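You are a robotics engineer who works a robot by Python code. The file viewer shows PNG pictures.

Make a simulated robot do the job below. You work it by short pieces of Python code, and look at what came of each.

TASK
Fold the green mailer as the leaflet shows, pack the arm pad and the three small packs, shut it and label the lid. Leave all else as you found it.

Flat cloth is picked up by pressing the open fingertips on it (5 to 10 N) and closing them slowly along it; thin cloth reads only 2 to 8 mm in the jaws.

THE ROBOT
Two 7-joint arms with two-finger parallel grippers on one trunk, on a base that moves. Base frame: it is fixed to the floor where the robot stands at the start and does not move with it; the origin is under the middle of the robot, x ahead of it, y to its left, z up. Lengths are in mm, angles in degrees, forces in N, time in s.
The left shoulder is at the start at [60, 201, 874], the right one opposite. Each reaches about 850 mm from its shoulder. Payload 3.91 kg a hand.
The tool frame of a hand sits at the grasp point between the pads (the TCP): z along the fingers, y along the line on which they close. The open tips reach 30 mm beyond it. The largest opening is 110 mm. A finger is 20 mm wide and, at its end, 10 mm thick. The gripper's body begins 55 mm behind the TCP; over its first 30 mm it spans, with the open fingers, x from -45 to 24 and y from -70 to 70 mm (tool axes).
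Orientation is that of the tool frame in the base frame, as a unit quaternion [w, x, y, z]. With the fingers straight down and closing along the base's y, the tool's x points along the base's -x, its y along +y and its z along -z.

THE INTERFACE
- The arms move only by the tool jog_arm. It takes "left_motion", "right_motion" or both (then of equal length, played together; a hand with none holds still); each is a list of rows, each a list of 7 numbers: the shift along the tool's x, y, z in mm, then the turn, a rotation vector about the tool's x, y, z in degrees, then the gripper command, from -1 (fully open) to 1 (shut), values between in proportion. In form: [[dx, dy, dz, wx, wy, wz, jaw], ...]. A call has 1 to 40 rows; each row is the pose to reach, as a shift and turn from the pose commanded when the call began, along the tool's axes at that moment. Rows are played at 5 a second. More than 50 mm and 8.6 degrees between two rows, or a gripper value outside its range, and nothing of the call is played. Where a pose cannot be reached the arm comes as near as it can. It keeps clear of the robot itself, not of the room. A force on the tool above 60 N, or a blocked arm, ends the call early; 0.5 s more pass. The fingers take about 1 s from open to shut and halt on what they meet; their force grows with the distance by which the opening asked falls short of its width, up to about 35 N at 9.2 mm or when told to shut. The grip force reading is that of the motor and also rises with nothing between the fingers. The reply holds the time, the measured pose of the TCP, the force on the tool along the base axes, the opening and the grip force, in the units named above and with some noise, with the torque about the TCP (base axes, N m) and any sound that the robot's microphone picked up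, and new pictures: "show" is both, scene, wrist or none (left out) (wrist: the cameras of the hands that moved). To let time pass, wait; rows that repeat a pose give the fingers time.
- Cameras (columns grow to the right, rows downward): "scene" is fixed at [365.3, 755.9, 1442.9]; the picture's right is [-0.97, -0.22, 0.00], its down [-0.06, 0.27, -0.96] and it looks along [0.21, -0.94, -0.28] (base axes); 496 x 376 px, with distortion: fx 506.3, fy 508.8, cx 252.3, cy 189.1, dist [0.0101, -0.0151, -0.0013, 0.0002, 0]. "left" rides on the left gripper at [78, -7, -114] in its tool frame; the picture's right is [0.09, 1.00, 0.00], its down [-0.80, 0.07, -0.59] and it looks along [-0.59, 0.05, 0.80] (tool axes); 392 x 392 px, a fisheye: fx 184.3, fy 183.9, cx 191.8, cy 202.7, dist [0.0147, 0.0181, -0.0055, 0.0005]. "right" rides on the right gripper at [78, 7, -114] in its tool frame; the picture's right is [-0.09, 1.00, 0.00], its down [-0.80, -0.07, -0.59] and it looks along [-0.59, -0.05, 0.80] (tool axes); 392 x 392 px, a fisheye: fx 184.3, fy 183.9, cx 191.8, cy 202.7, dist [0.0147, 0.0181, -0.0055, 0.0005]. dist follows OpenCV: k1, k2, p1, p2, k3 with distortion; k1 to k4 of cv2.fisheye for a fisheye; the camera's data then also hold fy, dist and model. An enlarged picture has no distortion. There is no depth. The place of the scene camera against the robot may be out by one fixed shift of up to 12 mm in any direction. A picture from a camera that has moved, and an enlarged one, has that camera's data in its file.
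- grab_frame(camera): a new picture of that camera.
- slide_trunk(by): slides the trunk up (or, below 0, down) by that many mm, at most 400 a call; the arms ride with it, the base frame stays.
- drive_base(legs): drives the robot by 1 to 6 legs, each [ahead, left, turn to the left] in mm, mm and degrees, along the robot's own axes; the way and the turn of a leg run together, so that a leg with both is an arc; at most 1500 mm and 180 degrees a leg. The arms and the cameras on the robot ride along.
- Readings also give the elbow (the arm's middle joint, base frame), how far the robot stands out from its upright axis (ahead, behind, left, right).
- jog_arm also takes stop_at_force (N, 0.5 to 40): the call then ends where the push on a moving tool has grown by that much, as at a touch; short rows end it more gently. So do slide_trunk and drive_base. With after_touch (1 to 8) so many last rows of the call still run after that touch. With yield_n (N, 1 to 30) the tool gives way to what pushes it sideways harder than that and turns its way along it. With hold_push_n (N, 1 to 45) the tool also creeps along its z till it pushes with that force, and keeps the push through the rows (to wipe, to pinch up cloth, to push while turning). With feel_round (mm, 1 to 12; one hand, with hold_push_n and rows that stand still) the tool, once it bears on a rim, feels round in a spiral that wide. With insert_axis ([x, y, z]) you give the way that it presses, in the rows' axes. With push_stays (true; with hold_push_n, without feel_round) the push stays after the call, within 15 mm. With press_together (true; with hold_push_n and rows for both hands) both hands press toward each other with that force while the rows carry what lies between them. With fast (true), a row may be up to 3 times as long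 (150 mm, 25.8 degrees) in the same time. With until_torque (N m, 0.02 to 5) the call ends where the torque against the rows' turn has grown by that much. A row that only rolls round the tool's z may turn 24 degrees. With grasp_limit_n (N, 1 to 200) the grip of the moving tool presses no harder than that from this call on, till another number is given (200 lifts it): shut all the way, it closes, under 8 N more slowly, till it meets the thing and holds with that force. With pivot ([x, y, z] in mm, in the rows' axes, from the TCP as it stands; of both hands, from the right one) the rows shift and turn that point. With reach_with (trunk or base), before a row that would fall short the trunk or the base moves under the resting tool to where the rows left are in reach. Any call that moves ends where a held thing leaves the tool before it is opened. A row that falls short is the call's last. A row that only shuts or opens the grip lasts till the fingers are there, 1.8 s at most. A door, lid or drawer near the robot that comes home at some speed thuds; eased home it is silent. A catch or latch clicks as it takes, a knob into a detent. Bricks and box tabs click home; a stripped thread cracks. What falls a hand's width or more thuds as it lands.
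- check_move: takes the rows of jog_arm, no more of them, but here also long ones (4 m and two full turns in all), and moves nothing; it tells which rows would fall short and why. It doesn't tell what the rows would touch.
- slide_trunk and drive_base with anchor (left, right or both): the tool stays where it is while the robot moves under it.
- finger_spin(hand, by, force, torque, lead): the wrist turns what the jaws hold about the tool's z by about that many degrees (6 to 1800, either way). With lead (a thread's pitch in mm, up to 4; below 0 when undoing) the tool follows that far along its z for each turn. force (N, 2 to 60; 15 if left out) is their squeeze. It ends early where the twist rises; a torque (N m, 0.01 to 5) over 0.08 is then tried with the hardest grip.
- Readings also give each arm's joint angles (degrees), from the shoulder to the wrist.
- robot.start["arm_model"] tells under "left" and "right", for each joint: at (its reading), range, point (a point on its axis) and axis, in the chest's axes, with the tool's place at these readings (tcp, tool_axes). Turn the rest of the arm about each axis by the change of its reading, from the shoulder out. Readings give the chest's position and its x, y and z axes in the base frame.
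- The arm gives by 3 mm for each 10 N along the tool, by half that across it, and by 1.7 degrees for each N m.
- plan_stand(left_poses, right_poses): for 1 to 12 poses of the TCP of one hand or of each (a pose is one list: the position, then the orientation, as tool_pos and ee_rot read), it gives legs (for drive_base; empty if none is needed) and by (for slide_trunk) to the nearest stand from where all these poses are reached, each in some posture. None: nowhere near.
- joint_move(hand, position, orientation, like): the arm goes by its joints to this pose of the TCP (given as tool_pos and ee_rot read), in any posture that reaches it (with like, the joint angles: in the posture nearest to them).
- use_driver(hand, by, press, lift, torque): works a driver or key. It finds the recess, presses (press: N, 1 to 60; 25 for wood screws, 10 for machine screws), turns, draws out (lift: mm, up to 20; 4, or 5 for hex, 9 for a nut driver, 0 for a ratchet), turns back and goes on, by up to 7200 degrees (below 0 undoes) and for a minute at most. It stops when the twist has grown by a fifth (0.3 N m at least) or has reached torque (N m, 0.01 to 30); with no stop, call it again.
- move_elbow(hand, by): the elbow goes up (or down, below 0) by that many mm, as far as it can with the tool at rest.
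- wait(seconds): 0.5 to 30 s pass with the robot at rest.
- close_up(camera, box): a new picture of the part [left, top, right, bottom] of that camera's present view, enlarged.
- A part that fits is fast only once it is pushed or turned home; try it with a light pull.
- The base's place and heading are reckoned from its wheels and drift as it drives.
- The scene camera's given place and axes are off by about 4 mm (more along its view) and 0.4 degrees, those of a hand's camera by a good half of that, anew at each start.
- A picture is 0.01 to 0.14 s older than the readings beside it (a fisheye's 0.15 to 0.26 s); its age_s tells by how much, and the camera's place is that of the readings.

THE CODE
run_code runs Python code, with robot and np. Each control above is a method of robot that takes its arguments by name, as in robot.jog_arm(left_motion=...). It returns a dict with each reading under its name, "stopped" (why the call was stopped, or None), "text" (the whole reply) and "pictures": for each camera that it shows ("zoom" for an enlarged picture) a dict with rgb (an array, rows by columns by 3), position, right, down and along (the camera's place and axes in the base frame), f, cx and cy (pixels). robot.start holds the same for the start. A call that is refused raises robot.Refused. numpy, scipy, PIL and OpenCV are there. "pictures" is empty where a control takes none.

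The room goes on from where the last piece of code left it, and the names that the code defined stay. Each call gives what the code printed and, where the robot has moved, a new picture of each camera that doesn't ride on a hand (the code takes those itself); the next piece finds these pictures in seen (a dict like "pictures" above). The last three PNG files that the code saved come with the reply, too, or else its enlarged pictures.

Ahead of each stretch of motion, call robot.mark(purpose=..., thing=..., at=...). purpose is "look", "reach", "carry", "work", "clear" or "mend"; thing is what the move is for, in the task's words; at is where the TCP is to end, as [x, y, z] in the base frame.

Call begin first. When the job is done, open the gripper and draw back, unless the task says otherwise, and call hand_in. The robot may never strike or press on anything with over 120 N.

Request:
begin()

```text
The code runs in /workdir/runs/start0.
time: 0.0
left_tool_pos: [370.8, -72.7, 1079.8]
left_ee_rot: [0.0, 0.0, 1.0, 0.0]
left_force: [0.3, 0.7, 0.5]
left_torque: [0.01, 0.0, -0.01]
left_width: 109.7
left_finger_force: 0.0
left_joint angles: [-50.0, 34.8, 4.4, 52.5, -14.9, 108.7, 51.2]
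left_elbow: [181.9, 160.4, 1187.6]
right_tool_pos: [292.7, -393.7, 1111.0]
right_ee_rot: [-0.001, 0.001, 1.0, 0.001]
right_force: [-0.4, 0.0, 0.4]
right_torque: [0.02, -0.03, 0.03]
right_width: 110.1
right_finger_force: 0.0
right_joint angles: [-8.6, -7.4, -12.2, 69.3, -23.8, 114.7, -14.2]
right_elbow: [18.6, -324.2, 1189.9]
trunk travel left (down, up): [-318.0, 272.0]
robot x, y, heading: [0.7, -2.2, 0.0]
stands out: [423.0, 287.0, 298.0, 463.0]
chest position: [1.4, -1.1, 874.6]
chest axes: [[1.0, 0.0, -0.0011], [0.0, 1.0, 0.0011], [0.0011, -0.0011, 1.0]]
at 0 s; pictures: scene
```

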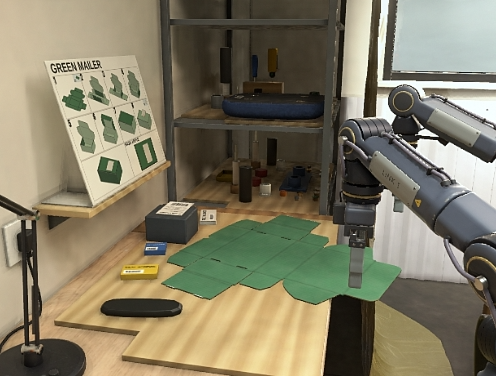

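```python
print(robot.start.keys())
from PIL import Image
import os
def save(p,name,scale=1):
    im=Image.fromarray(np.asarray(p['rgb']).astype('uint8'))
    if scale!=1: im=im.resize((int(im.width*scale),int(im.height*scale)),Image.LANCZOS)
    im.save(name)
r=robot.close_up(camera='scene',box=[35,45,175,215]); save(r['pictures']['zoom'],'leaf.png'); print(r['text'])
l=robot.grab_frame(camera='left'); save(l['pictures']['left'],'l.png',2)
rr=robot.grab_frame(camera='right'); save(rr['pictures']['right'],'r.png',2)
print({k:v for k,v in r['pictures']['zoom'].items() if k!='rgb'}, r['pictures']['zoom']['rgb'].shape)
print({k:v for k,v in l['pictures']['left'].items() if k!='rgb'})
print(robot.start['arm_model'])
```

```text
dict_keys(['stopped', 'text', 'time', 'left_tool_pos', 'left_ee_rot', 'left_force', 'left_torque', 'left_width', 'left_finger_force', 'left_joint angles', 'left_elbow', 'right_tool_pos', 'right_ee_rot', 'right_force', 'right_torque', 'right_width', 'right_finger_force', 'right_joint angles', 'right_elbow', 'trunk travel left (down, up)', 'robot x, y, heading', 'stands out', 'chest position', 'chest axes', 'pictures', 'arm_model'])
2.22 times; it has an f, cx and cy of its own
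{'position': array([ 365.3,  755.9, 1442.9]), 'right': array([-0.9746, -0.2239,  0.    ]), 'down': array([-0.0631,  0.2746, -0.9595]), 'along': array([ 0.2148, -0.9351, -0.2817]), 'f': 1124.0, 'cx': 562.4, 'cy': 317.5, 'age_s': 0.097} (375, 496, 3)
{'position': array([ 292.9,  -81. , 1193.4]), 'right': array([-0.0875,  0.9962, -0.001 ]), 'down': array([0.8012, 0.071 , 0.5942]), 'along': array([ 0.592 ,  0.0512, -0.8043]), 'f': 184.3, 'cx': 191.8, 'cy': 202.7, 'fy': 183.9, 'dist': array([ 0.0147,  0.0181, -0.0055,  0.0005]), 'model': 'fisheye', 'age_s': 0.237}
{'left': {'at': [-50.02, 34.77, 4.4, 52.53, -14.95, 108.66, 51.19], 'range': [[-129.0, 129.0], [-84.0, 118.0], [-147.0, 147.0], [2.0, 152.0], [-164.0, 164.0], [-115.0, 115.0], [-172.0, 172.0]], 'point': [[59.2, 147.0, -151.1], [59.0, 202.3, 0.1], [96.1, 189.4, 93.6], [182.5, 159.1, 311.7], [241.8, 85.5, 343.9], [367.7, -70.9, 412.3], [367.8, -71.1, 342.3]], 'axis': [[-0.001, 0.3439, 0.939], [0.7665, 0.6034, -0.2201], [-0.3654, 0.1278, -0.9221], [0.8048, 0.5411, -0.2439], [-0.5936, 0.7374, -0.3224], [0.779, 0.6271, 0.0002], [-0.0018, 0.0019, 1.0]], 'slides': [False, False, False, False, False, False, False], 'tcp': [368.1, -71.3, 207.3], 'tool_axes': [[-1.0, -0.0004, -0.0018], [-0.0004, 1.0, -0.0019], [0.0018, -0.0019, -1.0]]}, 'right': {'at': [-8.58, -7.36, -12.17, 69.26, -23.85, 114.67, -14.19], 'range': [[-129.0, 129.0], [-84.0, 118.0], [-147.0, 147.0], [2.0, 152.0], [-164.0, 164.0], [-115.0, 115.0], [-172.0, 172.0]], 'point': [[59.2, -145.4, -150.7], [59.0, -200.5, 0.5], [46.1, -236.7, 94.3], [15.8, -321.2, 313.3], [103.8, -343.4, 355.0], [290.6, -390.6, 443.8], [290.6, -390.7, 373.8]], 'axis': [[0.001, 0.3419, -0.9398], [-0.1496, 0.9292, 0.3379], [-0.1278, -0.3571, 0.9253], [0.0604, 0.9284, 0.3666], [0.8806, -0.2225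, 0.4185], [0.2453, 0.9694, -0.0006], [0.0009, -0.0009, -1.0]], 'slides': [False, False, False, False, False, False, False], 'tcp': [290.8, -390.8, 238.8], 'tool_axes': [[-1.0, 0.0001, -0.0009], [0.0001, 1.0, -0.0009], [0.0009, -0.0009, -1.0]]}}
at 0 s; pictures: leaf.png, l.png, r.png
```

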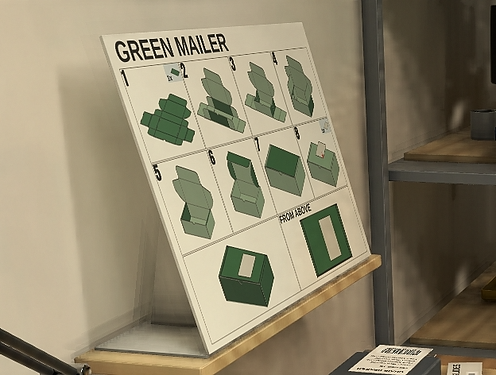

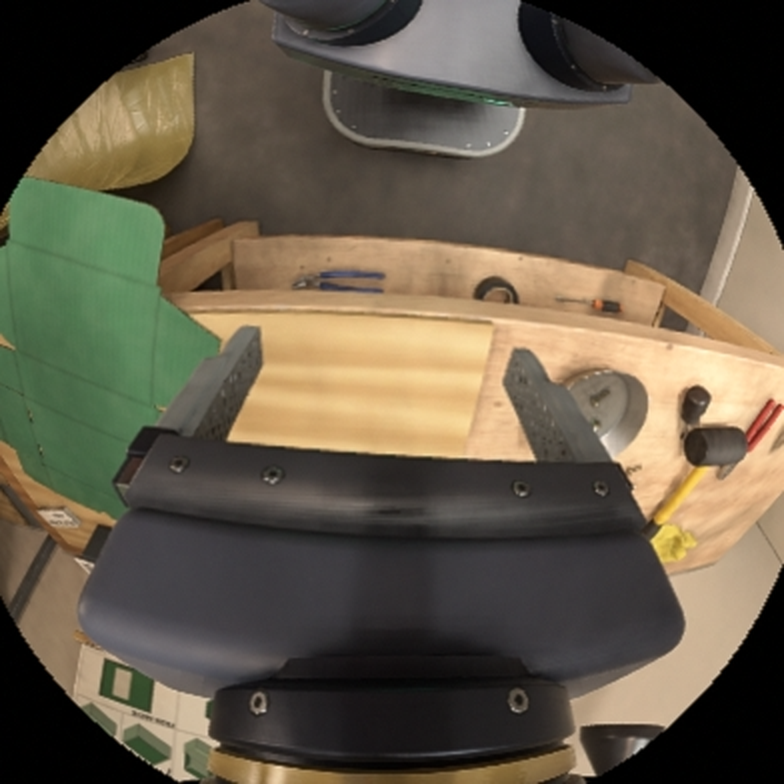

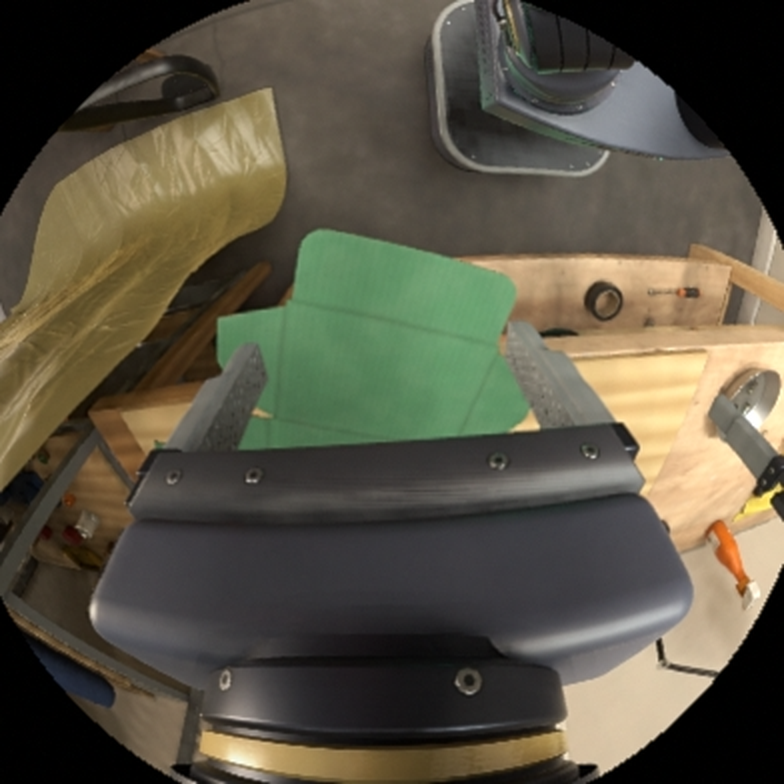

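```python
def zoom(cam,box,name,scale=2):
    r=robot.close_up(camera=cam,box=box); p=r['pictures']['zoom']; save(p,name,scale); return p
z=zoom('scene',[50,60,130,120],'a.png')
z=zoom('scene',[65,100,150,160],'b.png')
z=zoom('scene',[80,135,165,200],'c.png')
```

```text
at 0 s; pictures: a.png, b.png, c.png
```

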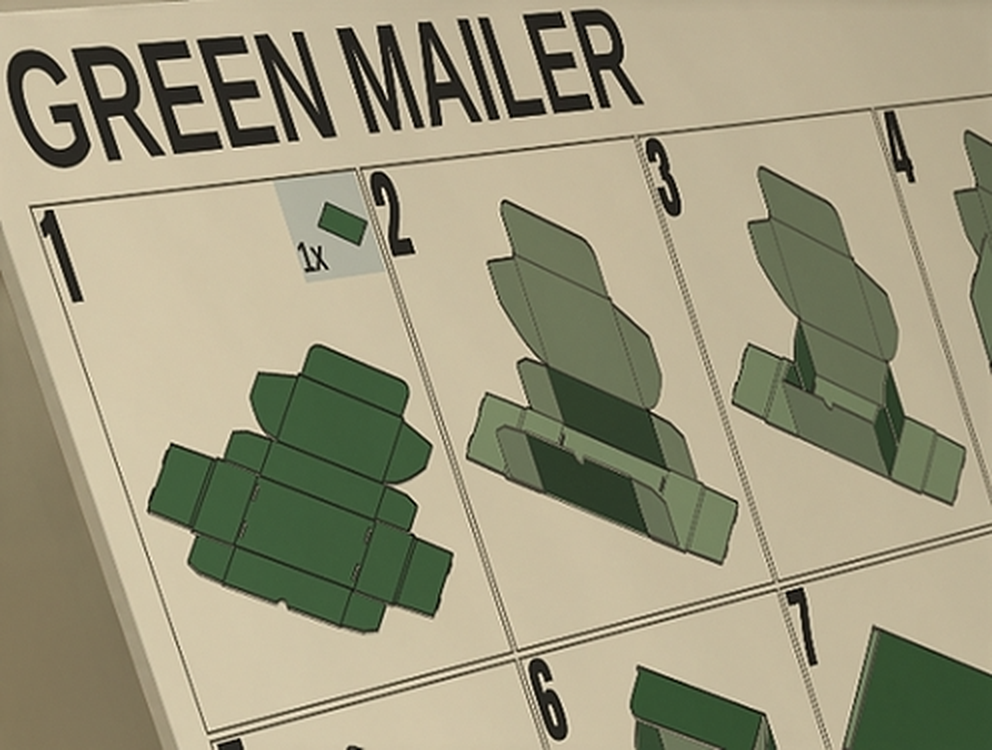

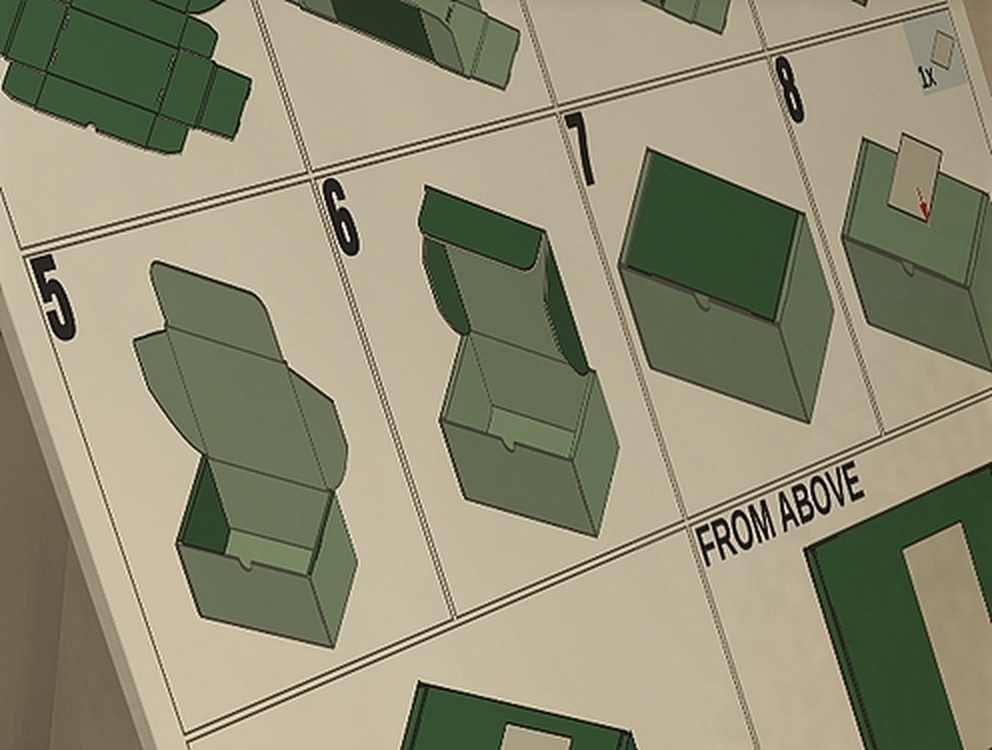

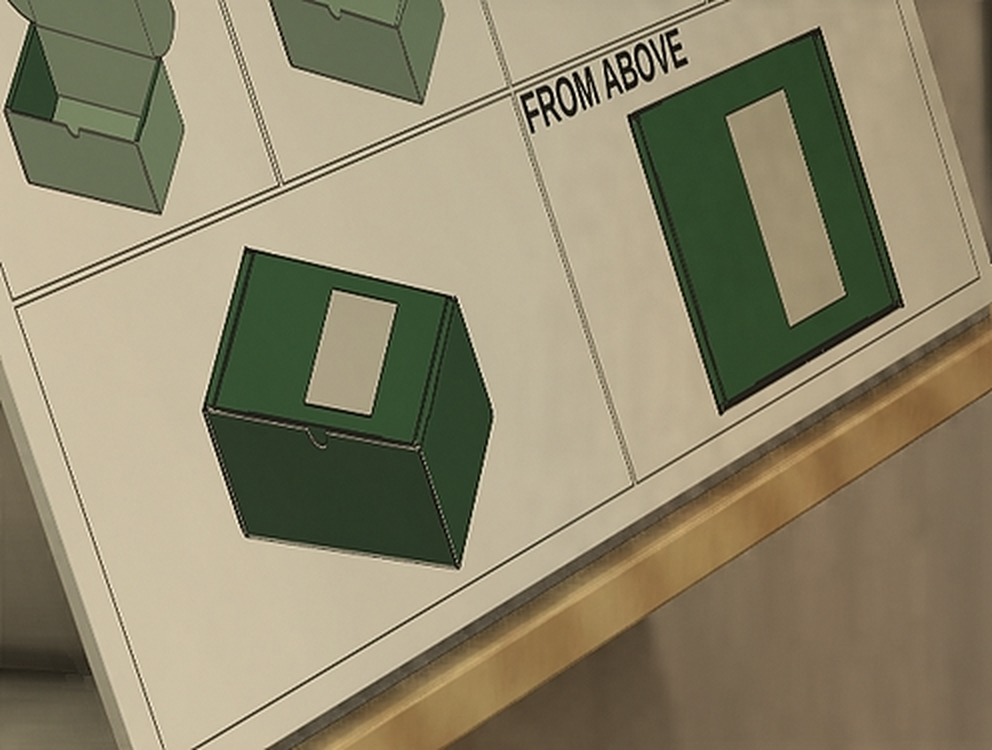

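```python
z=zoom('scene',[85,55,165,115],'a.png')
zb=zoom('scene',[150,195,410,320],'b.png',2.5)
z=zoom('scene',[90,190,240,325],'c.png',2.5)
```

```text
at 0 s; pictures: a.png, b.png, c.png
```

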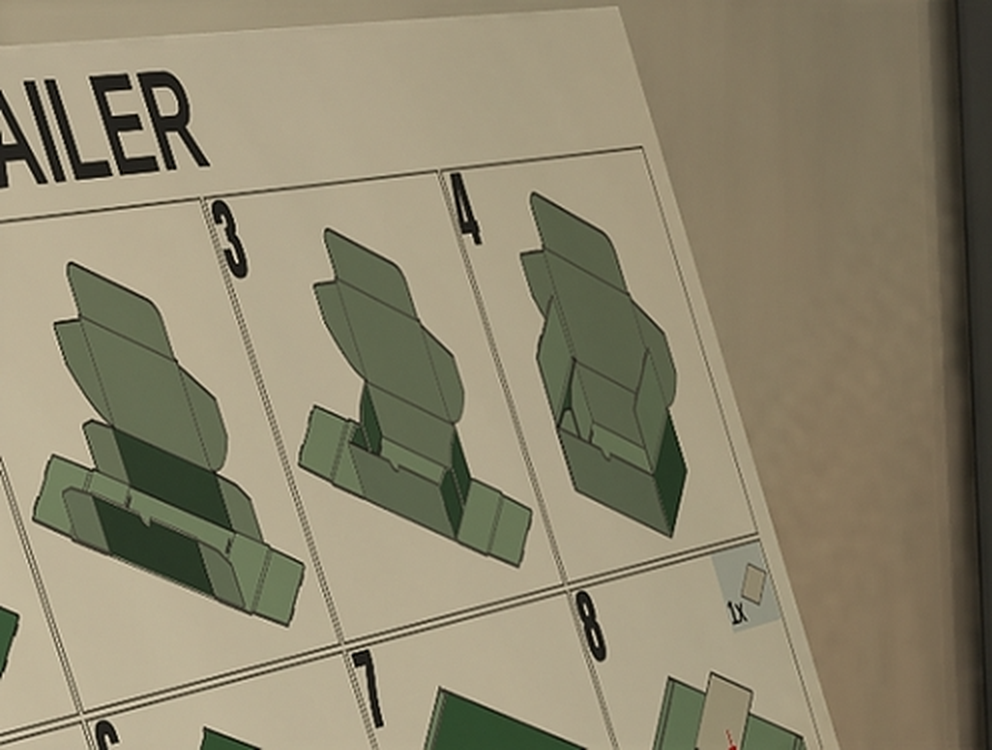

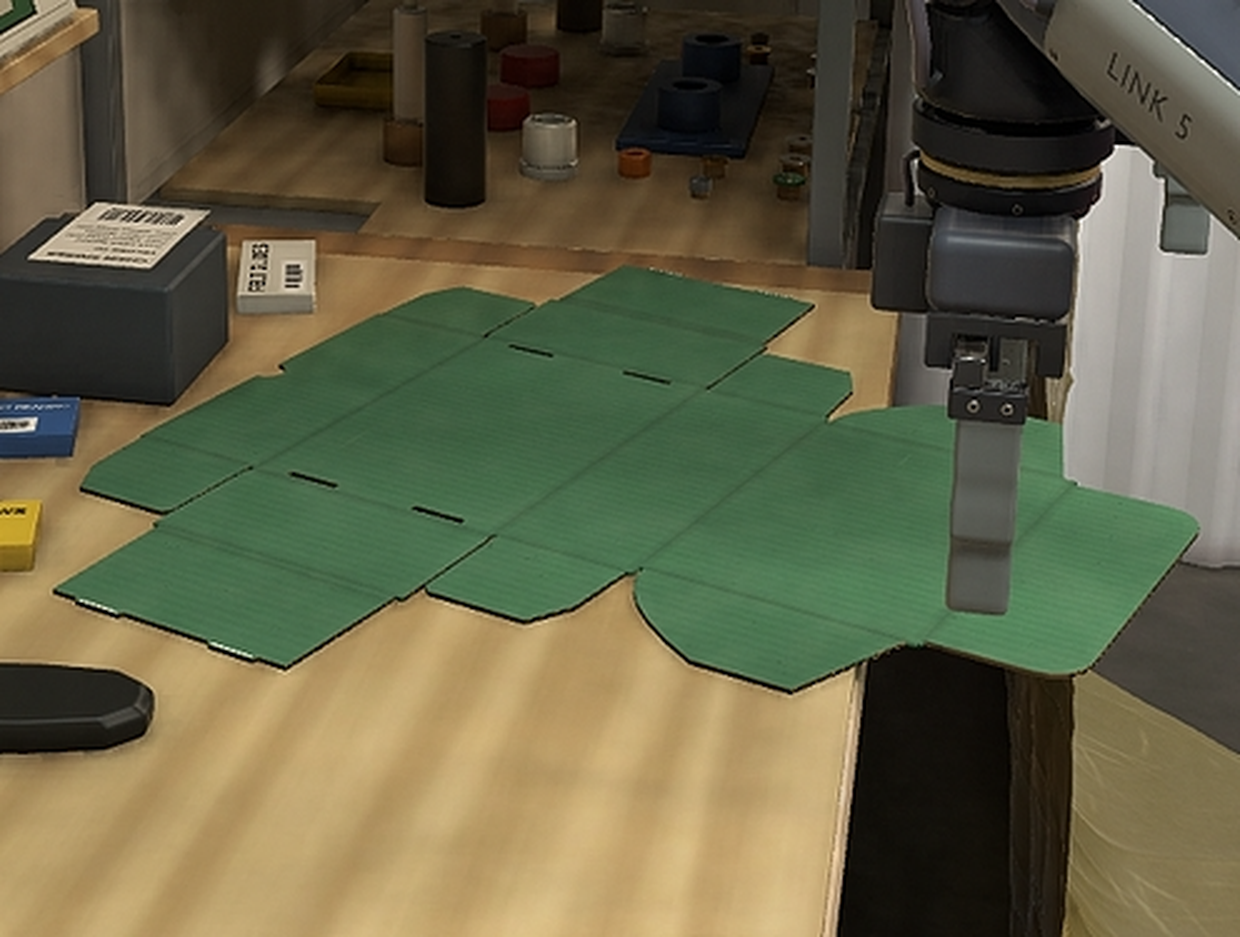

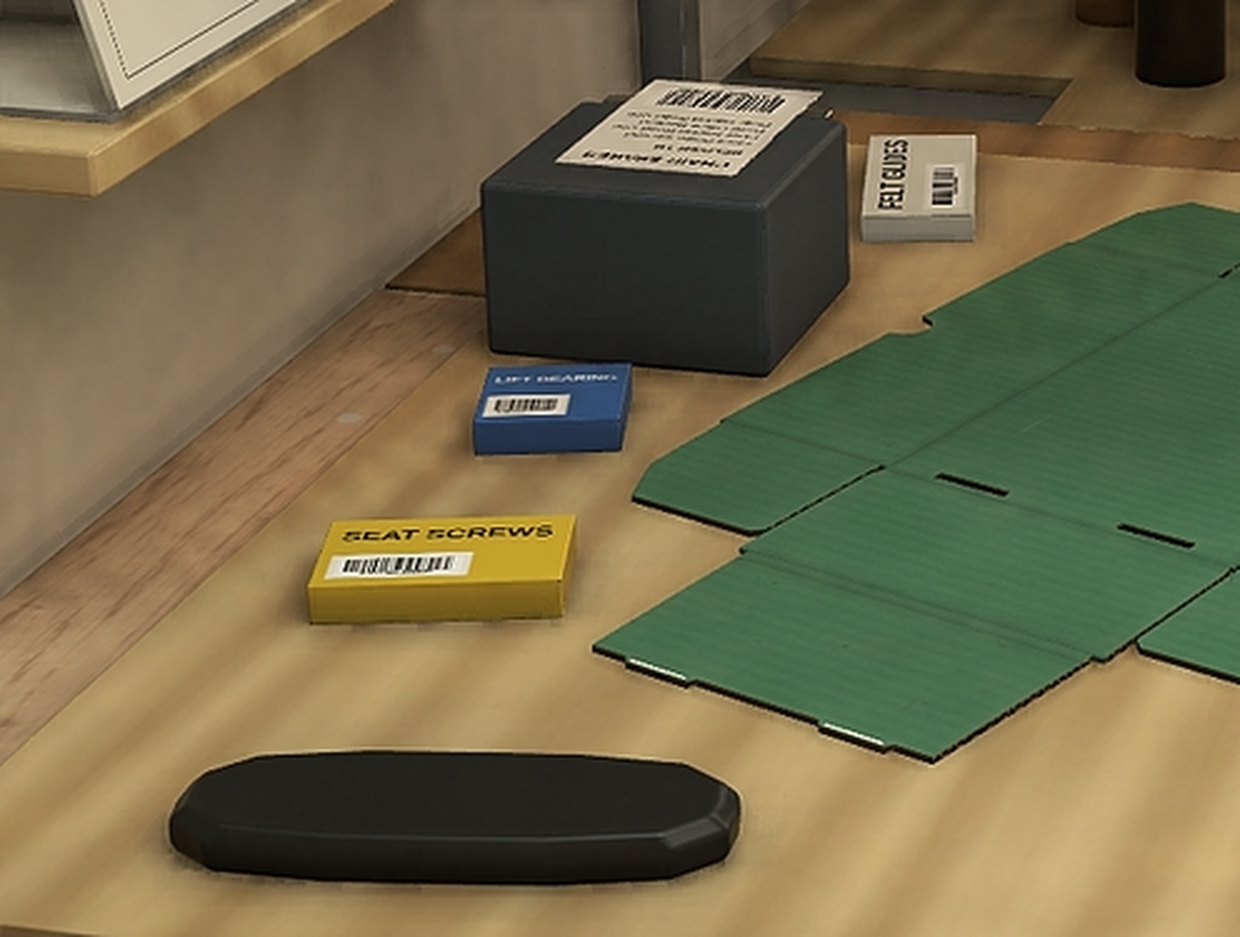

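```python
zr=zoom('right',[95,100,275,235],'a.png',2.5)
zl=zoom('left',[0,80,135,280],'b.png',2.5)
z2=zoom('scene',[135,190,225,250],'c.png',2.5)
for p in (zr,zl,zb): print({k:v for k,v in p.items() if k!='rgb'},p['rgb'].shape)
```

```text
{'position': array([ 214.8, -386.1, 1225.7]), 'right': array([0.0879, 0.9961, 0.0022]), 'down': array([ 0.8015, -0.0721,  0.5937]), 'along': array([ 0.5915, -0.0504, -0.8047]), 'f': 330.3, 'cx': 213.4, 'cy': 277.3, 'age_s': 0.164} (392, 392, 3)
{'position': array([ 292.9,  -81. , 1193.4]), 'right': array([-0.0875,  0.9962, -0.001 ]), 'down': array([0.8012, 0.071 , 0.5942]), 'along': array([ 0.592 ,  0.0512, -0.8043]), 'f': 137.4, 'cx': 294.4, 'cy': 294.4, 'age_s': 0.237} (392, 392, 3)
{'position': array([ 365.3,  755.9, 1442.9]), 'right': array([-0.9746, -0.2239,  0.    ]), 'down': array([-0.0631,  0.2746, -0.9595]), 'along': array([ 0.2148, -0.9351, -0.2817]), 'f': 966.4, 'cx': 195.2, 'cy': 57.5, 'age_s': 0.097} (375, 496, 3)
at 0 s; pictures: a.png, b.png, c.png
```

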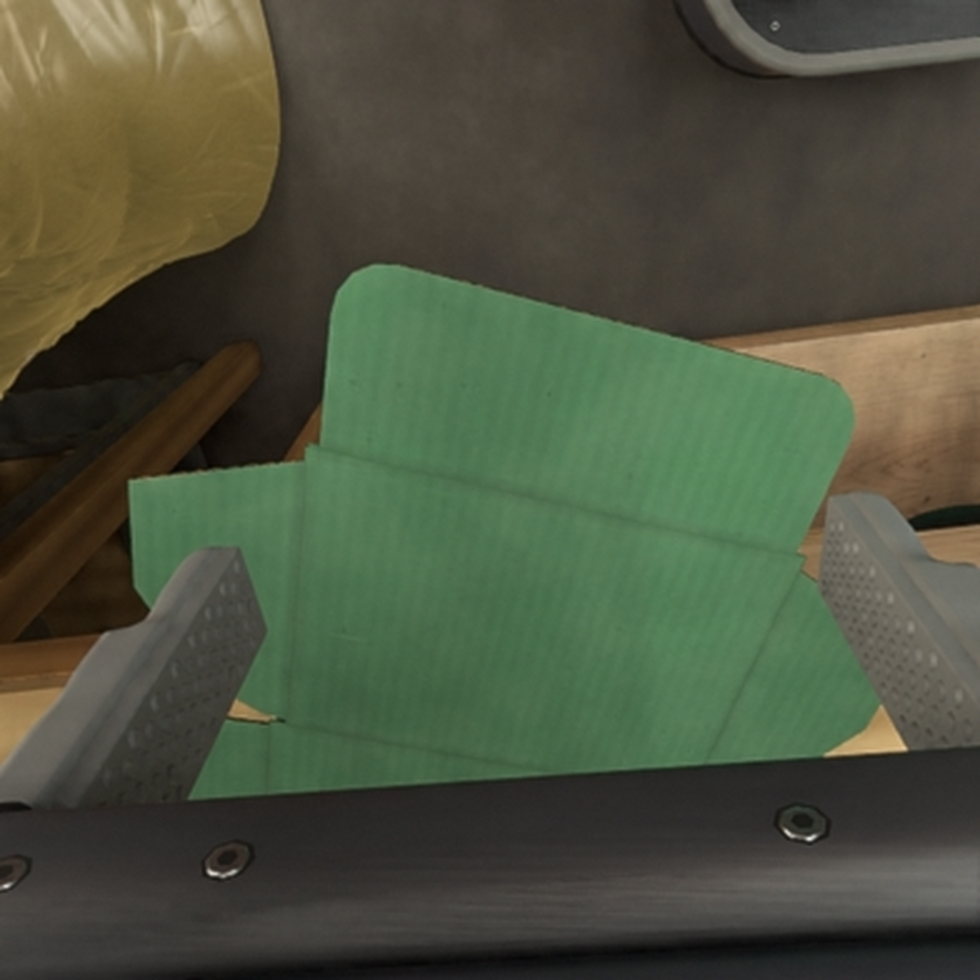

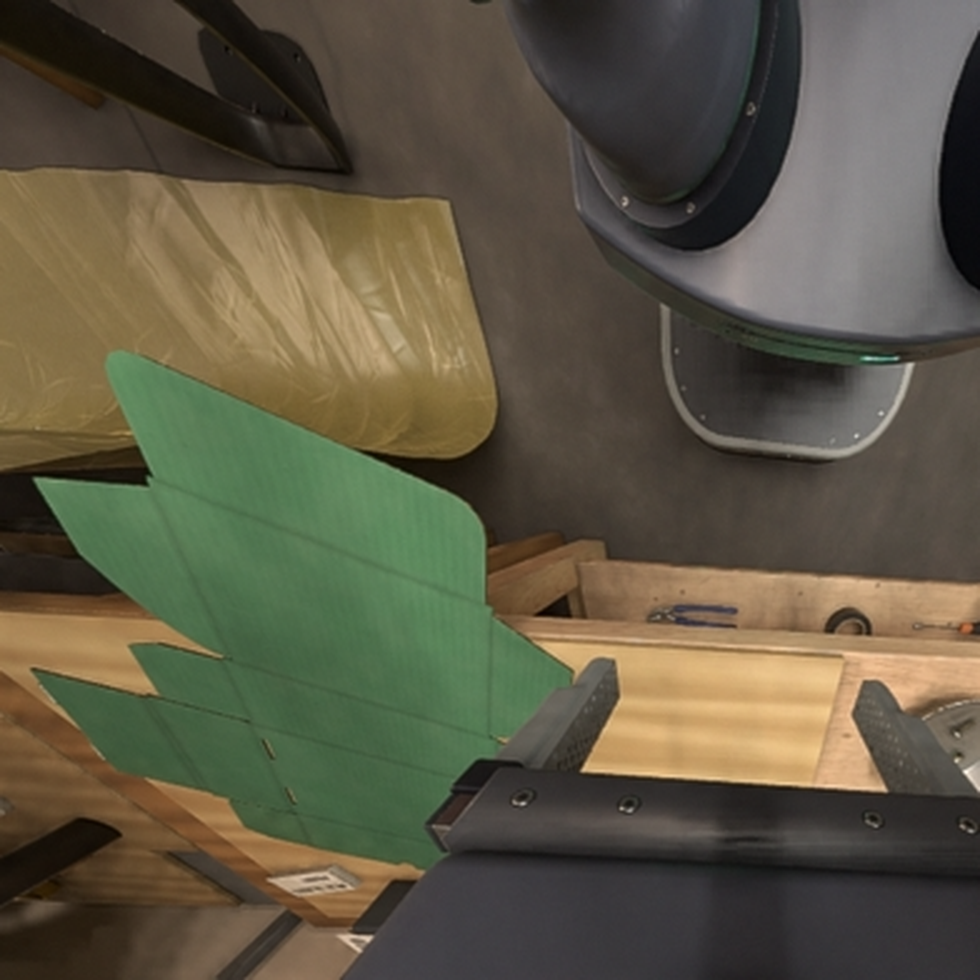

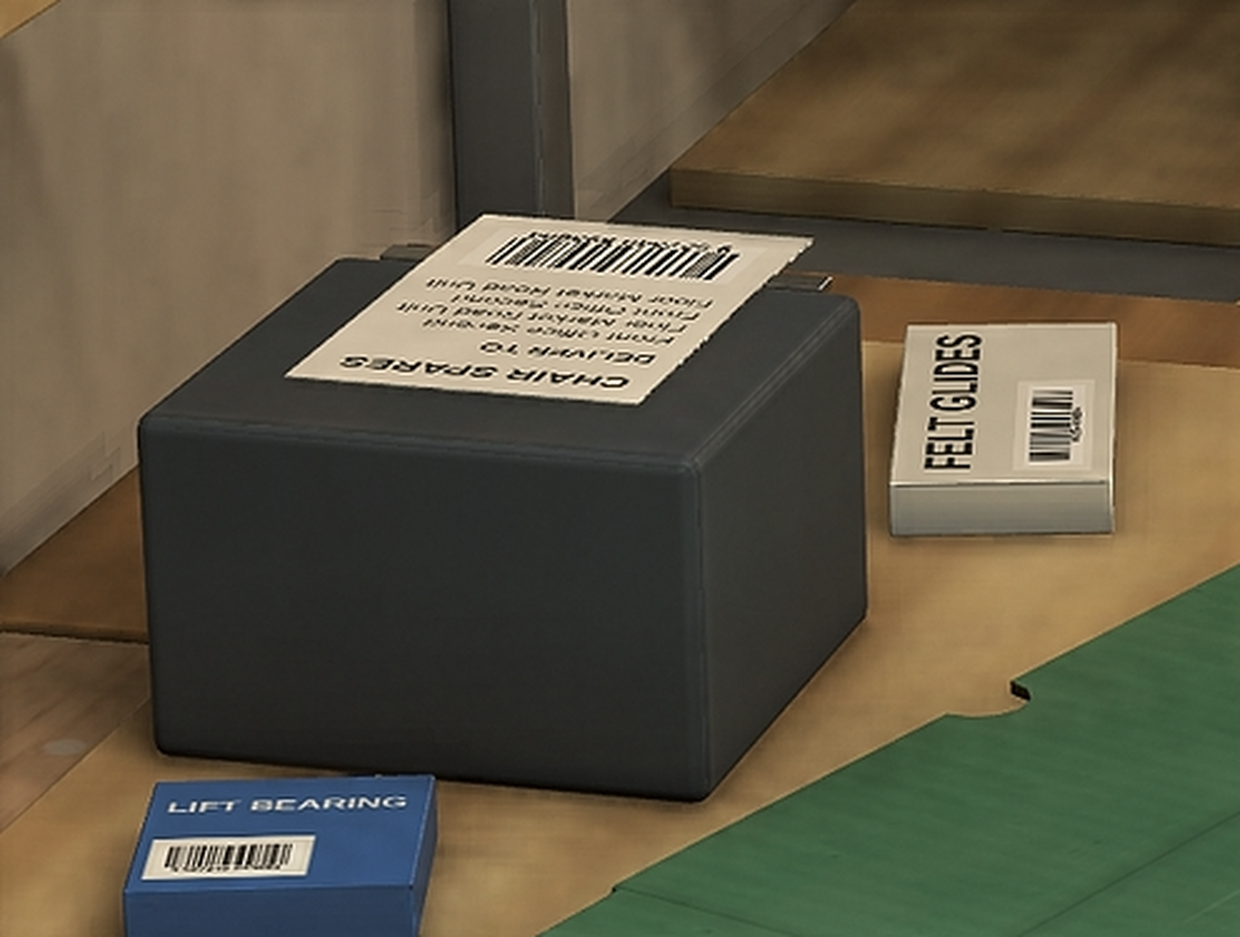

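```python
import cv2
np.set_printoptions(precision=1,suppress=True,linewidth=150)
def ray(p,u,v,s=1):
    u=(u+0.5)/s-0.5; v=(v+0.5)/s-0.5
    fx=p['f']; fy=p.get('fy',fx)
    if p.get('dist') is not None and np.any(p['dist']):
        K=np.array([[fx,0,p['cx']],[0,fy,p['cy']],[0,0,1.]])
        pt=np.array([[[u,v]]],float)
        if p.get('model')=='fisheye':
            xd=np.array([(u-p['cx'])/fx,(v-p['cy'])/fy]); td=np.linalg.norm(xd); k=p['dist']; t=td
            for _ in range(20): t=td/(1+k[0]*t**2+k[1]*t**4+k[2]*t**6+k[3]*t**8)
            d=np.r_[np.sin(t)*xd/max(td,1e-9),np.cos(t)]
        else:
            x,y=cv2.undistortPoints(pt,K,np.array(p['dist']))[0,0]; d=np.array([x,y,1])
    else: d=np.array([(u-p['cx'])/fx,(v-p['cy'])/fy,1])
    w=d[0]*np.array(p['right'])+d[1]*np.array(p['down'])+d[2]*np.array(p['along'])
    return np.array(p['position'],float),w/np.linalg.norm(w)
def proj(p,X,s=1):
    d=np.asarray(X,float)-p['position']; c=np.array([d@p['right'],d@p['down'],d@p['along']])
    fx=p['f']; fy=p.get('fy',fx)
    if p.get('model')=='fisheye':
        r=np.hypot(c[0],c[1]); t=np.arctan2(r,c[2]); k=p['dist']; td=t*(1+k[0]*t**2+k[1]*t**4+k[2]*t**6+k[3]*t**8)
        x,y=td*c[:2]/max(r,1e-9)
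    else:
        x,y=c[:2]/c[2]
        if p.get('dist') is not None:
            k1,k2,p1,p2,k3=p['dist']; r2=x*x+y*y; f=1+k1*r2+k2*r2*r2+k3*r2**3
            x,y=x*f+2*p1*x*y+p2*(r2+2*x*x), y*f+p1*(r2+2*y*y)+2*p2*x*y
    return (np.array([fx*x+p['cx'],fy*y+p['cy']])+0.5)*s-0.5
def tri(*rays):
    A=np.zeros((3,3));b=np.zeros(3)
    for o,d in rays:
        M=np.eye(3)-np.outer(d,d);A+=M;b+=M@o
    X=np.linalg.solve(A,b)
    return X,np.array([np.linalg.norm(np.cross(X-o,d)) for o,d in rays])
def onz(p,u,v,z,s=1):
    o,d=ray(p,u,v,s); return o+d*(z-o[2])/d[2]
S=2.5
print(tri(ray(zr,308,445,S),ray(zl,148,477,S),ray(zb,1078,483,S)))
print(tri(ray(zr,308,445,S),ray(zl,148,477,S)))
print(tri(ray(zr,804,555,S),ray(zl,492,607,S),ray(zb,922,643,S)))
print(tri(ray(zr,804,555,S),ray(zl,492,607,S)))
print(tri(ray(zr,129,481,S),ray(zl,34,478,S),ray(zb,1061,423,S)))
print(tri(ray(zr,129,481,S),ray(zl,34,478,S)))
print(tri(ray(zl,33,669,S),ray(zb,815,304,S)))
print(tri(ray(zl,268,748,S),ray(zb,647,377,S)))
print(tri(ray(zl,291,795,S),ray(zb,531,350,S)))
```

```text
(array([ 324.1, -486.2,  898.2]), array([0.9, 1.6, 1.2]))
(array([ 324.7, -487.5,  895.5]), array([0.6, 0.6]))
(array([ 393.9, -280.8,  898.1]), array([2.9, 2.5, 3.6]))
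(array([ 394.4, -280.6,  893.3]), array([1.1, 1.1]))
(array([ 332.2, -563.1,  899.9]), array([1.3, 1.6, 2.1]))
(array([ 332.3, -564.8,  896.9]), array([0.3, 0.3]))
(array([ 487.1, -713.5,  905.4]), array([2.2, 2.2]))
(array([ 573. , -575.3,  900.3]), array([3.4, 3.4]))
(array([ 649.4, -601.1,  900.5]), array([3.9, 3.9]))
at 0 s; pictures: none, as the robot has not moved
```

```python
def projN(p,X):
    d=X-np.array(p['position']); c=np.stack([d@np.array(p['right']),d@np.array(p['down']),d@np.array(p['along'])],-1)
    fx=p['f']; fy=p.get('fy',fx)
    if p.get('model')=='fisheye':
        r=np.hypot(c[...,0],c[...,1]); t=np.arctan2(r,c[...,2]); k=p['dist']; td=t*(1+k[0]*t**2+k[1]*t**4+k[2]*t**6+k[3]*t**8)
        x=td*c[...,0]/np.maximum(r,1e-9); y=td*c[...,1]/np.maximum(r,1e-9)
    else:
        x=c[...,0]/c[...,2]; y=c[...,1]/c[...,2]
        x=np.where(c[...,2]>0,x,1e3)
        if p.get('dist') is not None:
            k1,k2,p1,p2,k3=p['dist']; r2=x*x+y*y; f=1+k1*r2+k2*r2*r2+k3*r2**3
            x,y=x*f+2*p1*x*y+p2*(r2+2*x*x), y*f+p1*(r2+2*y*y)+2*p2*x*y
    return (fx*x+p['cx']).astype('float32'),(fy*y+p['cy']).astype('float32')
def topview(ps,z,xr,yr,res,name,grid=50):
    # image up = +x, left = +y
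    xs=np.arange(xr[1],xr[0],-res); ys=np.arange(yr[1],yr[0],-res)
    X=np.stack(list(np.meshgrid(xs,ys,indexing='ij'))+[np.full((len(xs),len(ys)),z)],-1)
    out=np.zeros(X.shape,'uint8')
    for p in ps:
        u,v=projN(p,X); h,w=p['rgb'].shape[:2]
        m=(u>=0)&(u<=w-1)&(v>=0)&(v<=h-1)
        im=cv2.remap(np.ascontiguousarray(p['rgb']).astype('uint8'),u,v,cv2.INTER_CUBIC)
        out[m]=im[m]
    raw=out.copy()
    if grid:
        for x in range(int(np.ceil(xr[0]/grid)*grid),int(xr[1]),grid):
            r=int(round((xr[1]-x)/res)); cv2.line(out,(0,r),(12,r),(255,255,0),1); cv2.putText(out,str(x),(14,r+4),0,0.4,(255,255,0),1)
            for y in range(int(np.ceil(yr[0]/grid)*grid),int(yr[1]),grid):
                c=int(round((yr[1]-y)/res)); cv2.drawMarker(out,(c,r),(255,255,0),cv2.MARKER_CROSS,5,1)
        for y in range(int(np.ceil(yr[0]/grid)*grid),int(yr[1]),grid):
            c=int(round((yr[1]-y)/res)); cv2.putText(out,str(y),(c-15,12),0,0.4,(255,255,0),1)
    Image.fromarray(out).save(name); return raw
tiles=[]
for x0 in range(90,410,75):
    for y0 in range(190,340,55):
        tiles.append(robot.close_up(camera='scene',box=[x0,y0,x0+83,y0+63])['pictures']['zoom'])
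tiles0=tiles
raw=topview([robot.start['pictures']['scene']]+tiles,899,(200,1000),(-850,150),0.8,'top.png')
```

```text
at 0 s; pictures: top.png
```

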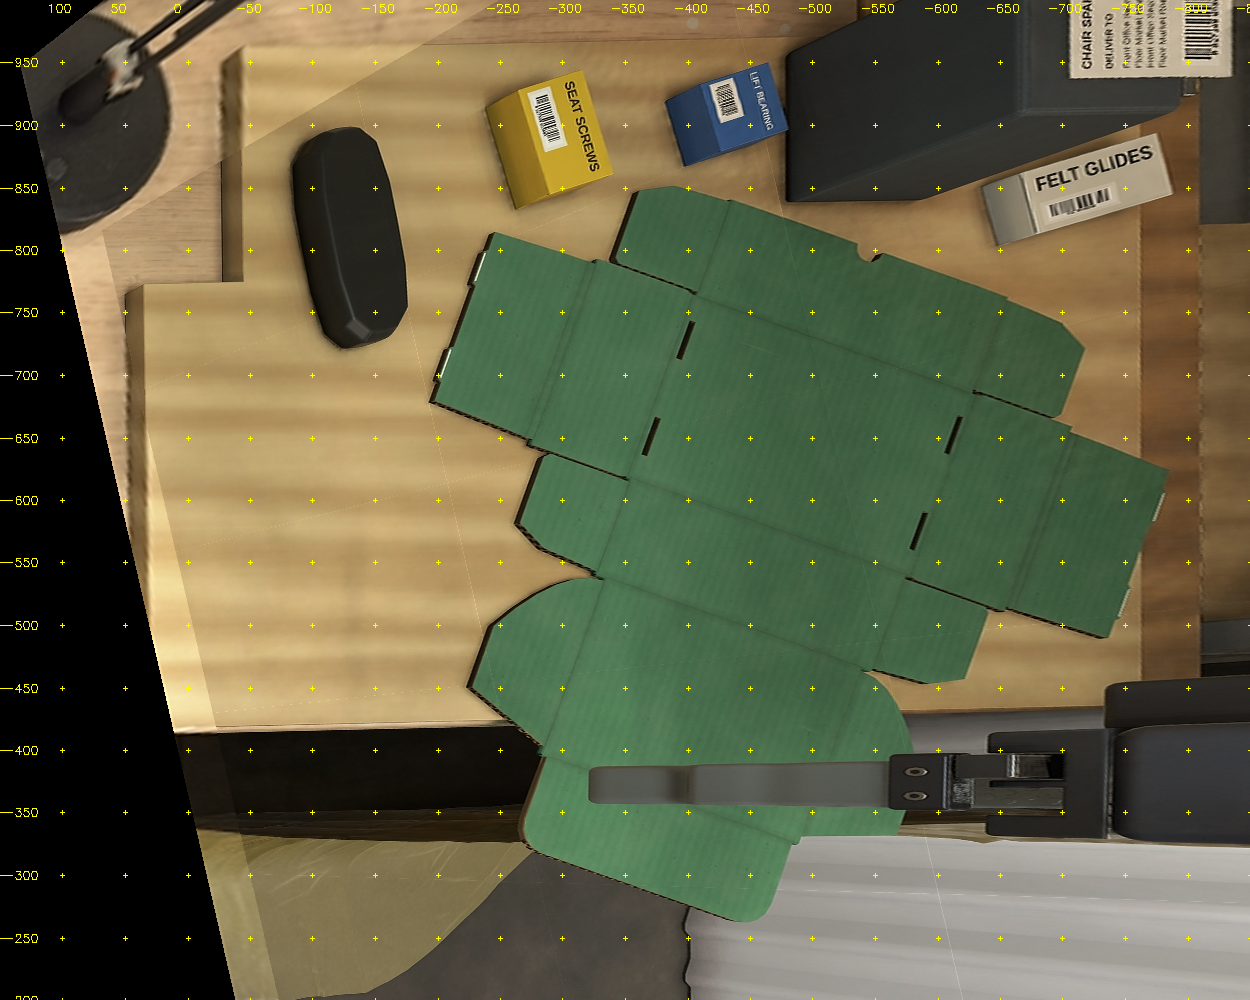

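```python
def boxview(ps,z,c,ang,ar,br,res,name,grid=20):
    a=np.radians(ang); e1=np.array([np.cos(a),np.sin(a),0]); e2=np.array([-np.sin(a),np.cos(a),0])
    As=np.arange(ar[1],ar[0],-res); Bs=np.arange(br[1],br[0],-res)
    A,B=np.meshgrid(As,Bs,indexing='ij')
    X=np.array([c[0],c[1],z])+A[...,None]*e1+B[...,None]*e2
    out=np.zeros(X.shape,'uint8')
    for p in ps:
        u,v=projN(p,X); h,w=p['rgb'].shape[:2]
        m=(u>=0)&(u<=w-1)&(v>=0)&(v<=h-1)
        im=cv2.remap(np.ascontiguousarray(p['rgb']).astype('uint8'),u,v,cv2.INTER_CUBIC)
        out[m]=im[m]
    out=np.clip(out.astype(float)*1.35,0,255).astype('uint8')
    raw=out.copy()
    if grid:
        for x in range(int(np.ceil(ar[0]/grid)*grid),int(ar[1]),grid):
            r=int(round((ar[1]-x)/res)); cv2.putText(out,str(x),(2,r+4),0,0.4,(255,255,0),1)
            for y in range(int(np.ceil(br[0]/grid)*grid),int(br[1]),grid):
                cc=int(round((br[1]-y)/res)); cv2.drawMarker(out,(cc,r),(255,255,0),cv2.MARKER_CROSS,3,1)
        for y in range(int(np.ceil(br[0]/grid)*grid),int(br[1]),grid):
            cc=int(round((br[1]-y)/res)); cv2.putText(out,str(y),(cc-15,12),0,0.35,(255,255,0),1)
    Image.fromarray(out).save(name); return raw
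raw=boxview(tiles0,899,(652,-491),-19.5,(-420,180),(-320,320),0.5,'top.png')
raw2=boxview(tiles0,899,(652,-491),-19.5,(-180,180),(60,320),0.25,'top2.png',10)
```

```text
at 0 s; pictures: top.png, top2.png
```

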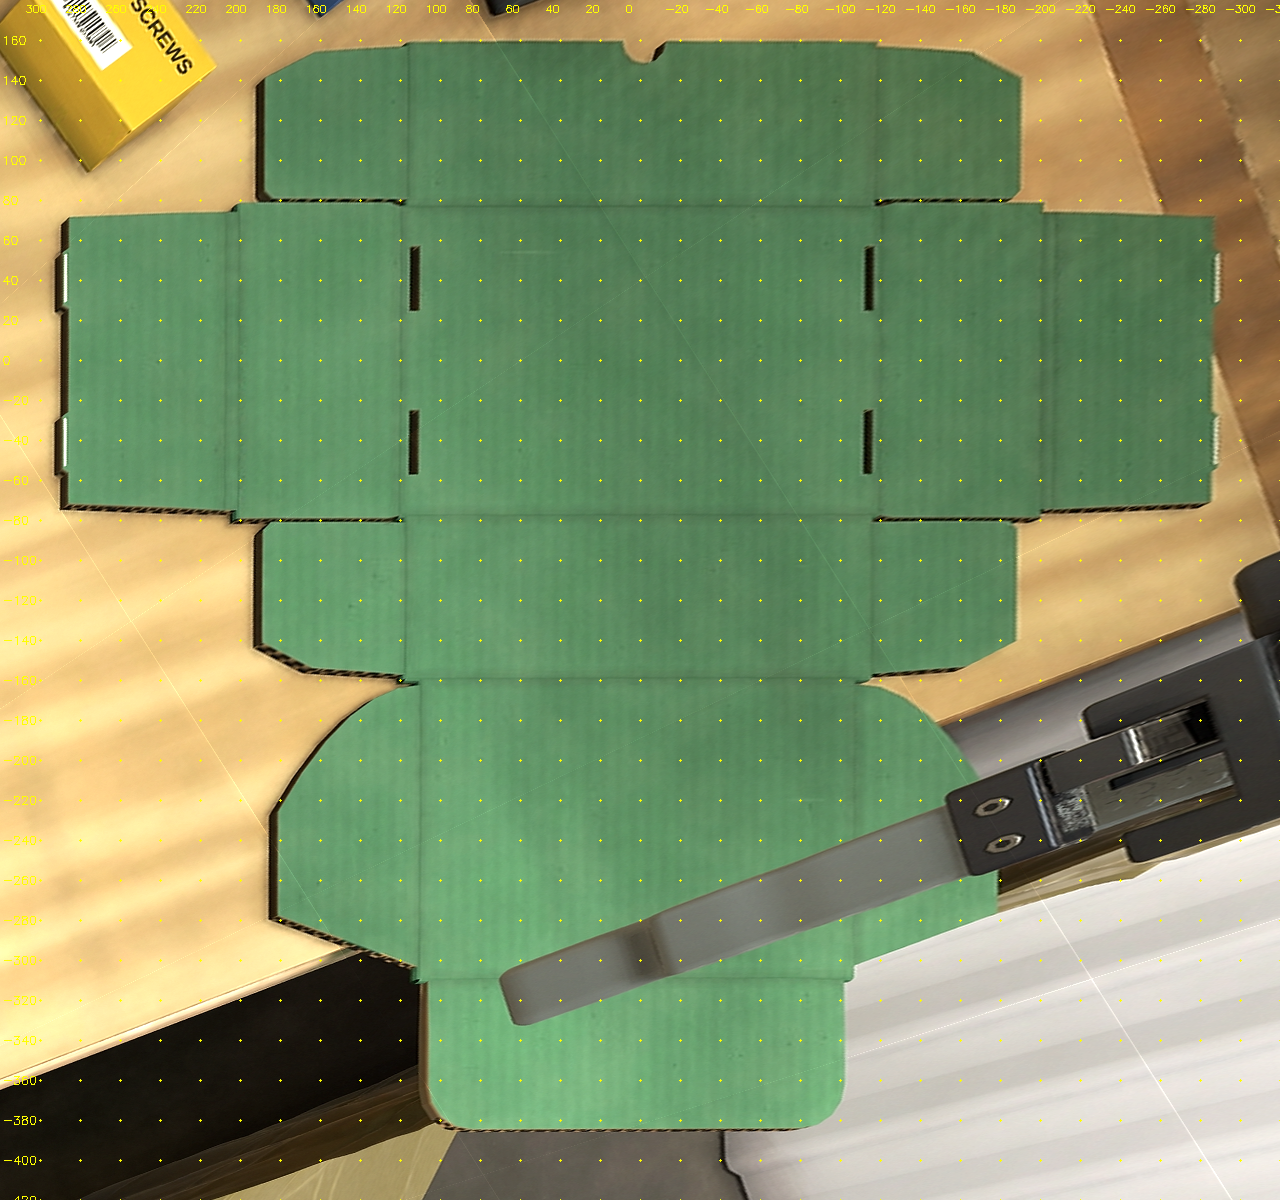

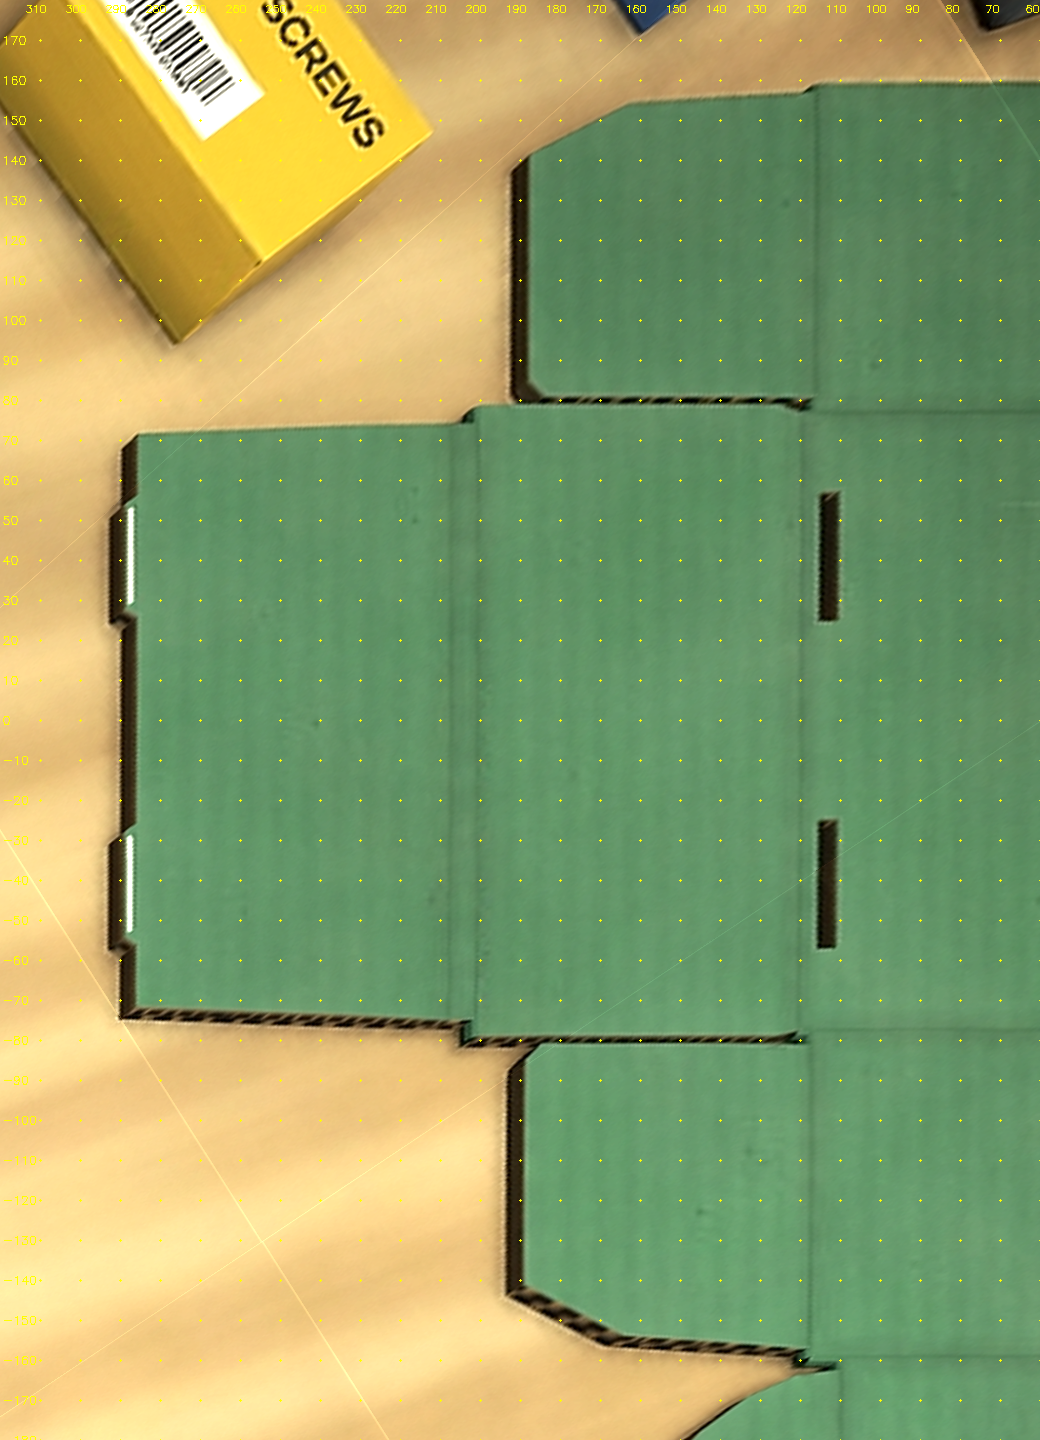

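```python
L0=l['pictures']['left']; R0=rr['pictures']['right']
topview([R0],0,(-600,800),(-1500,600),2,'a.png',100)
topview([L0],0,(-600,800),(-1500,600),2,'b.png',100)
topview([L0],890,(200,1000),(-800,700),1.3,'c.png',100)
```

```text
at 0 s; pictures: a.png, b.png, c.png
```

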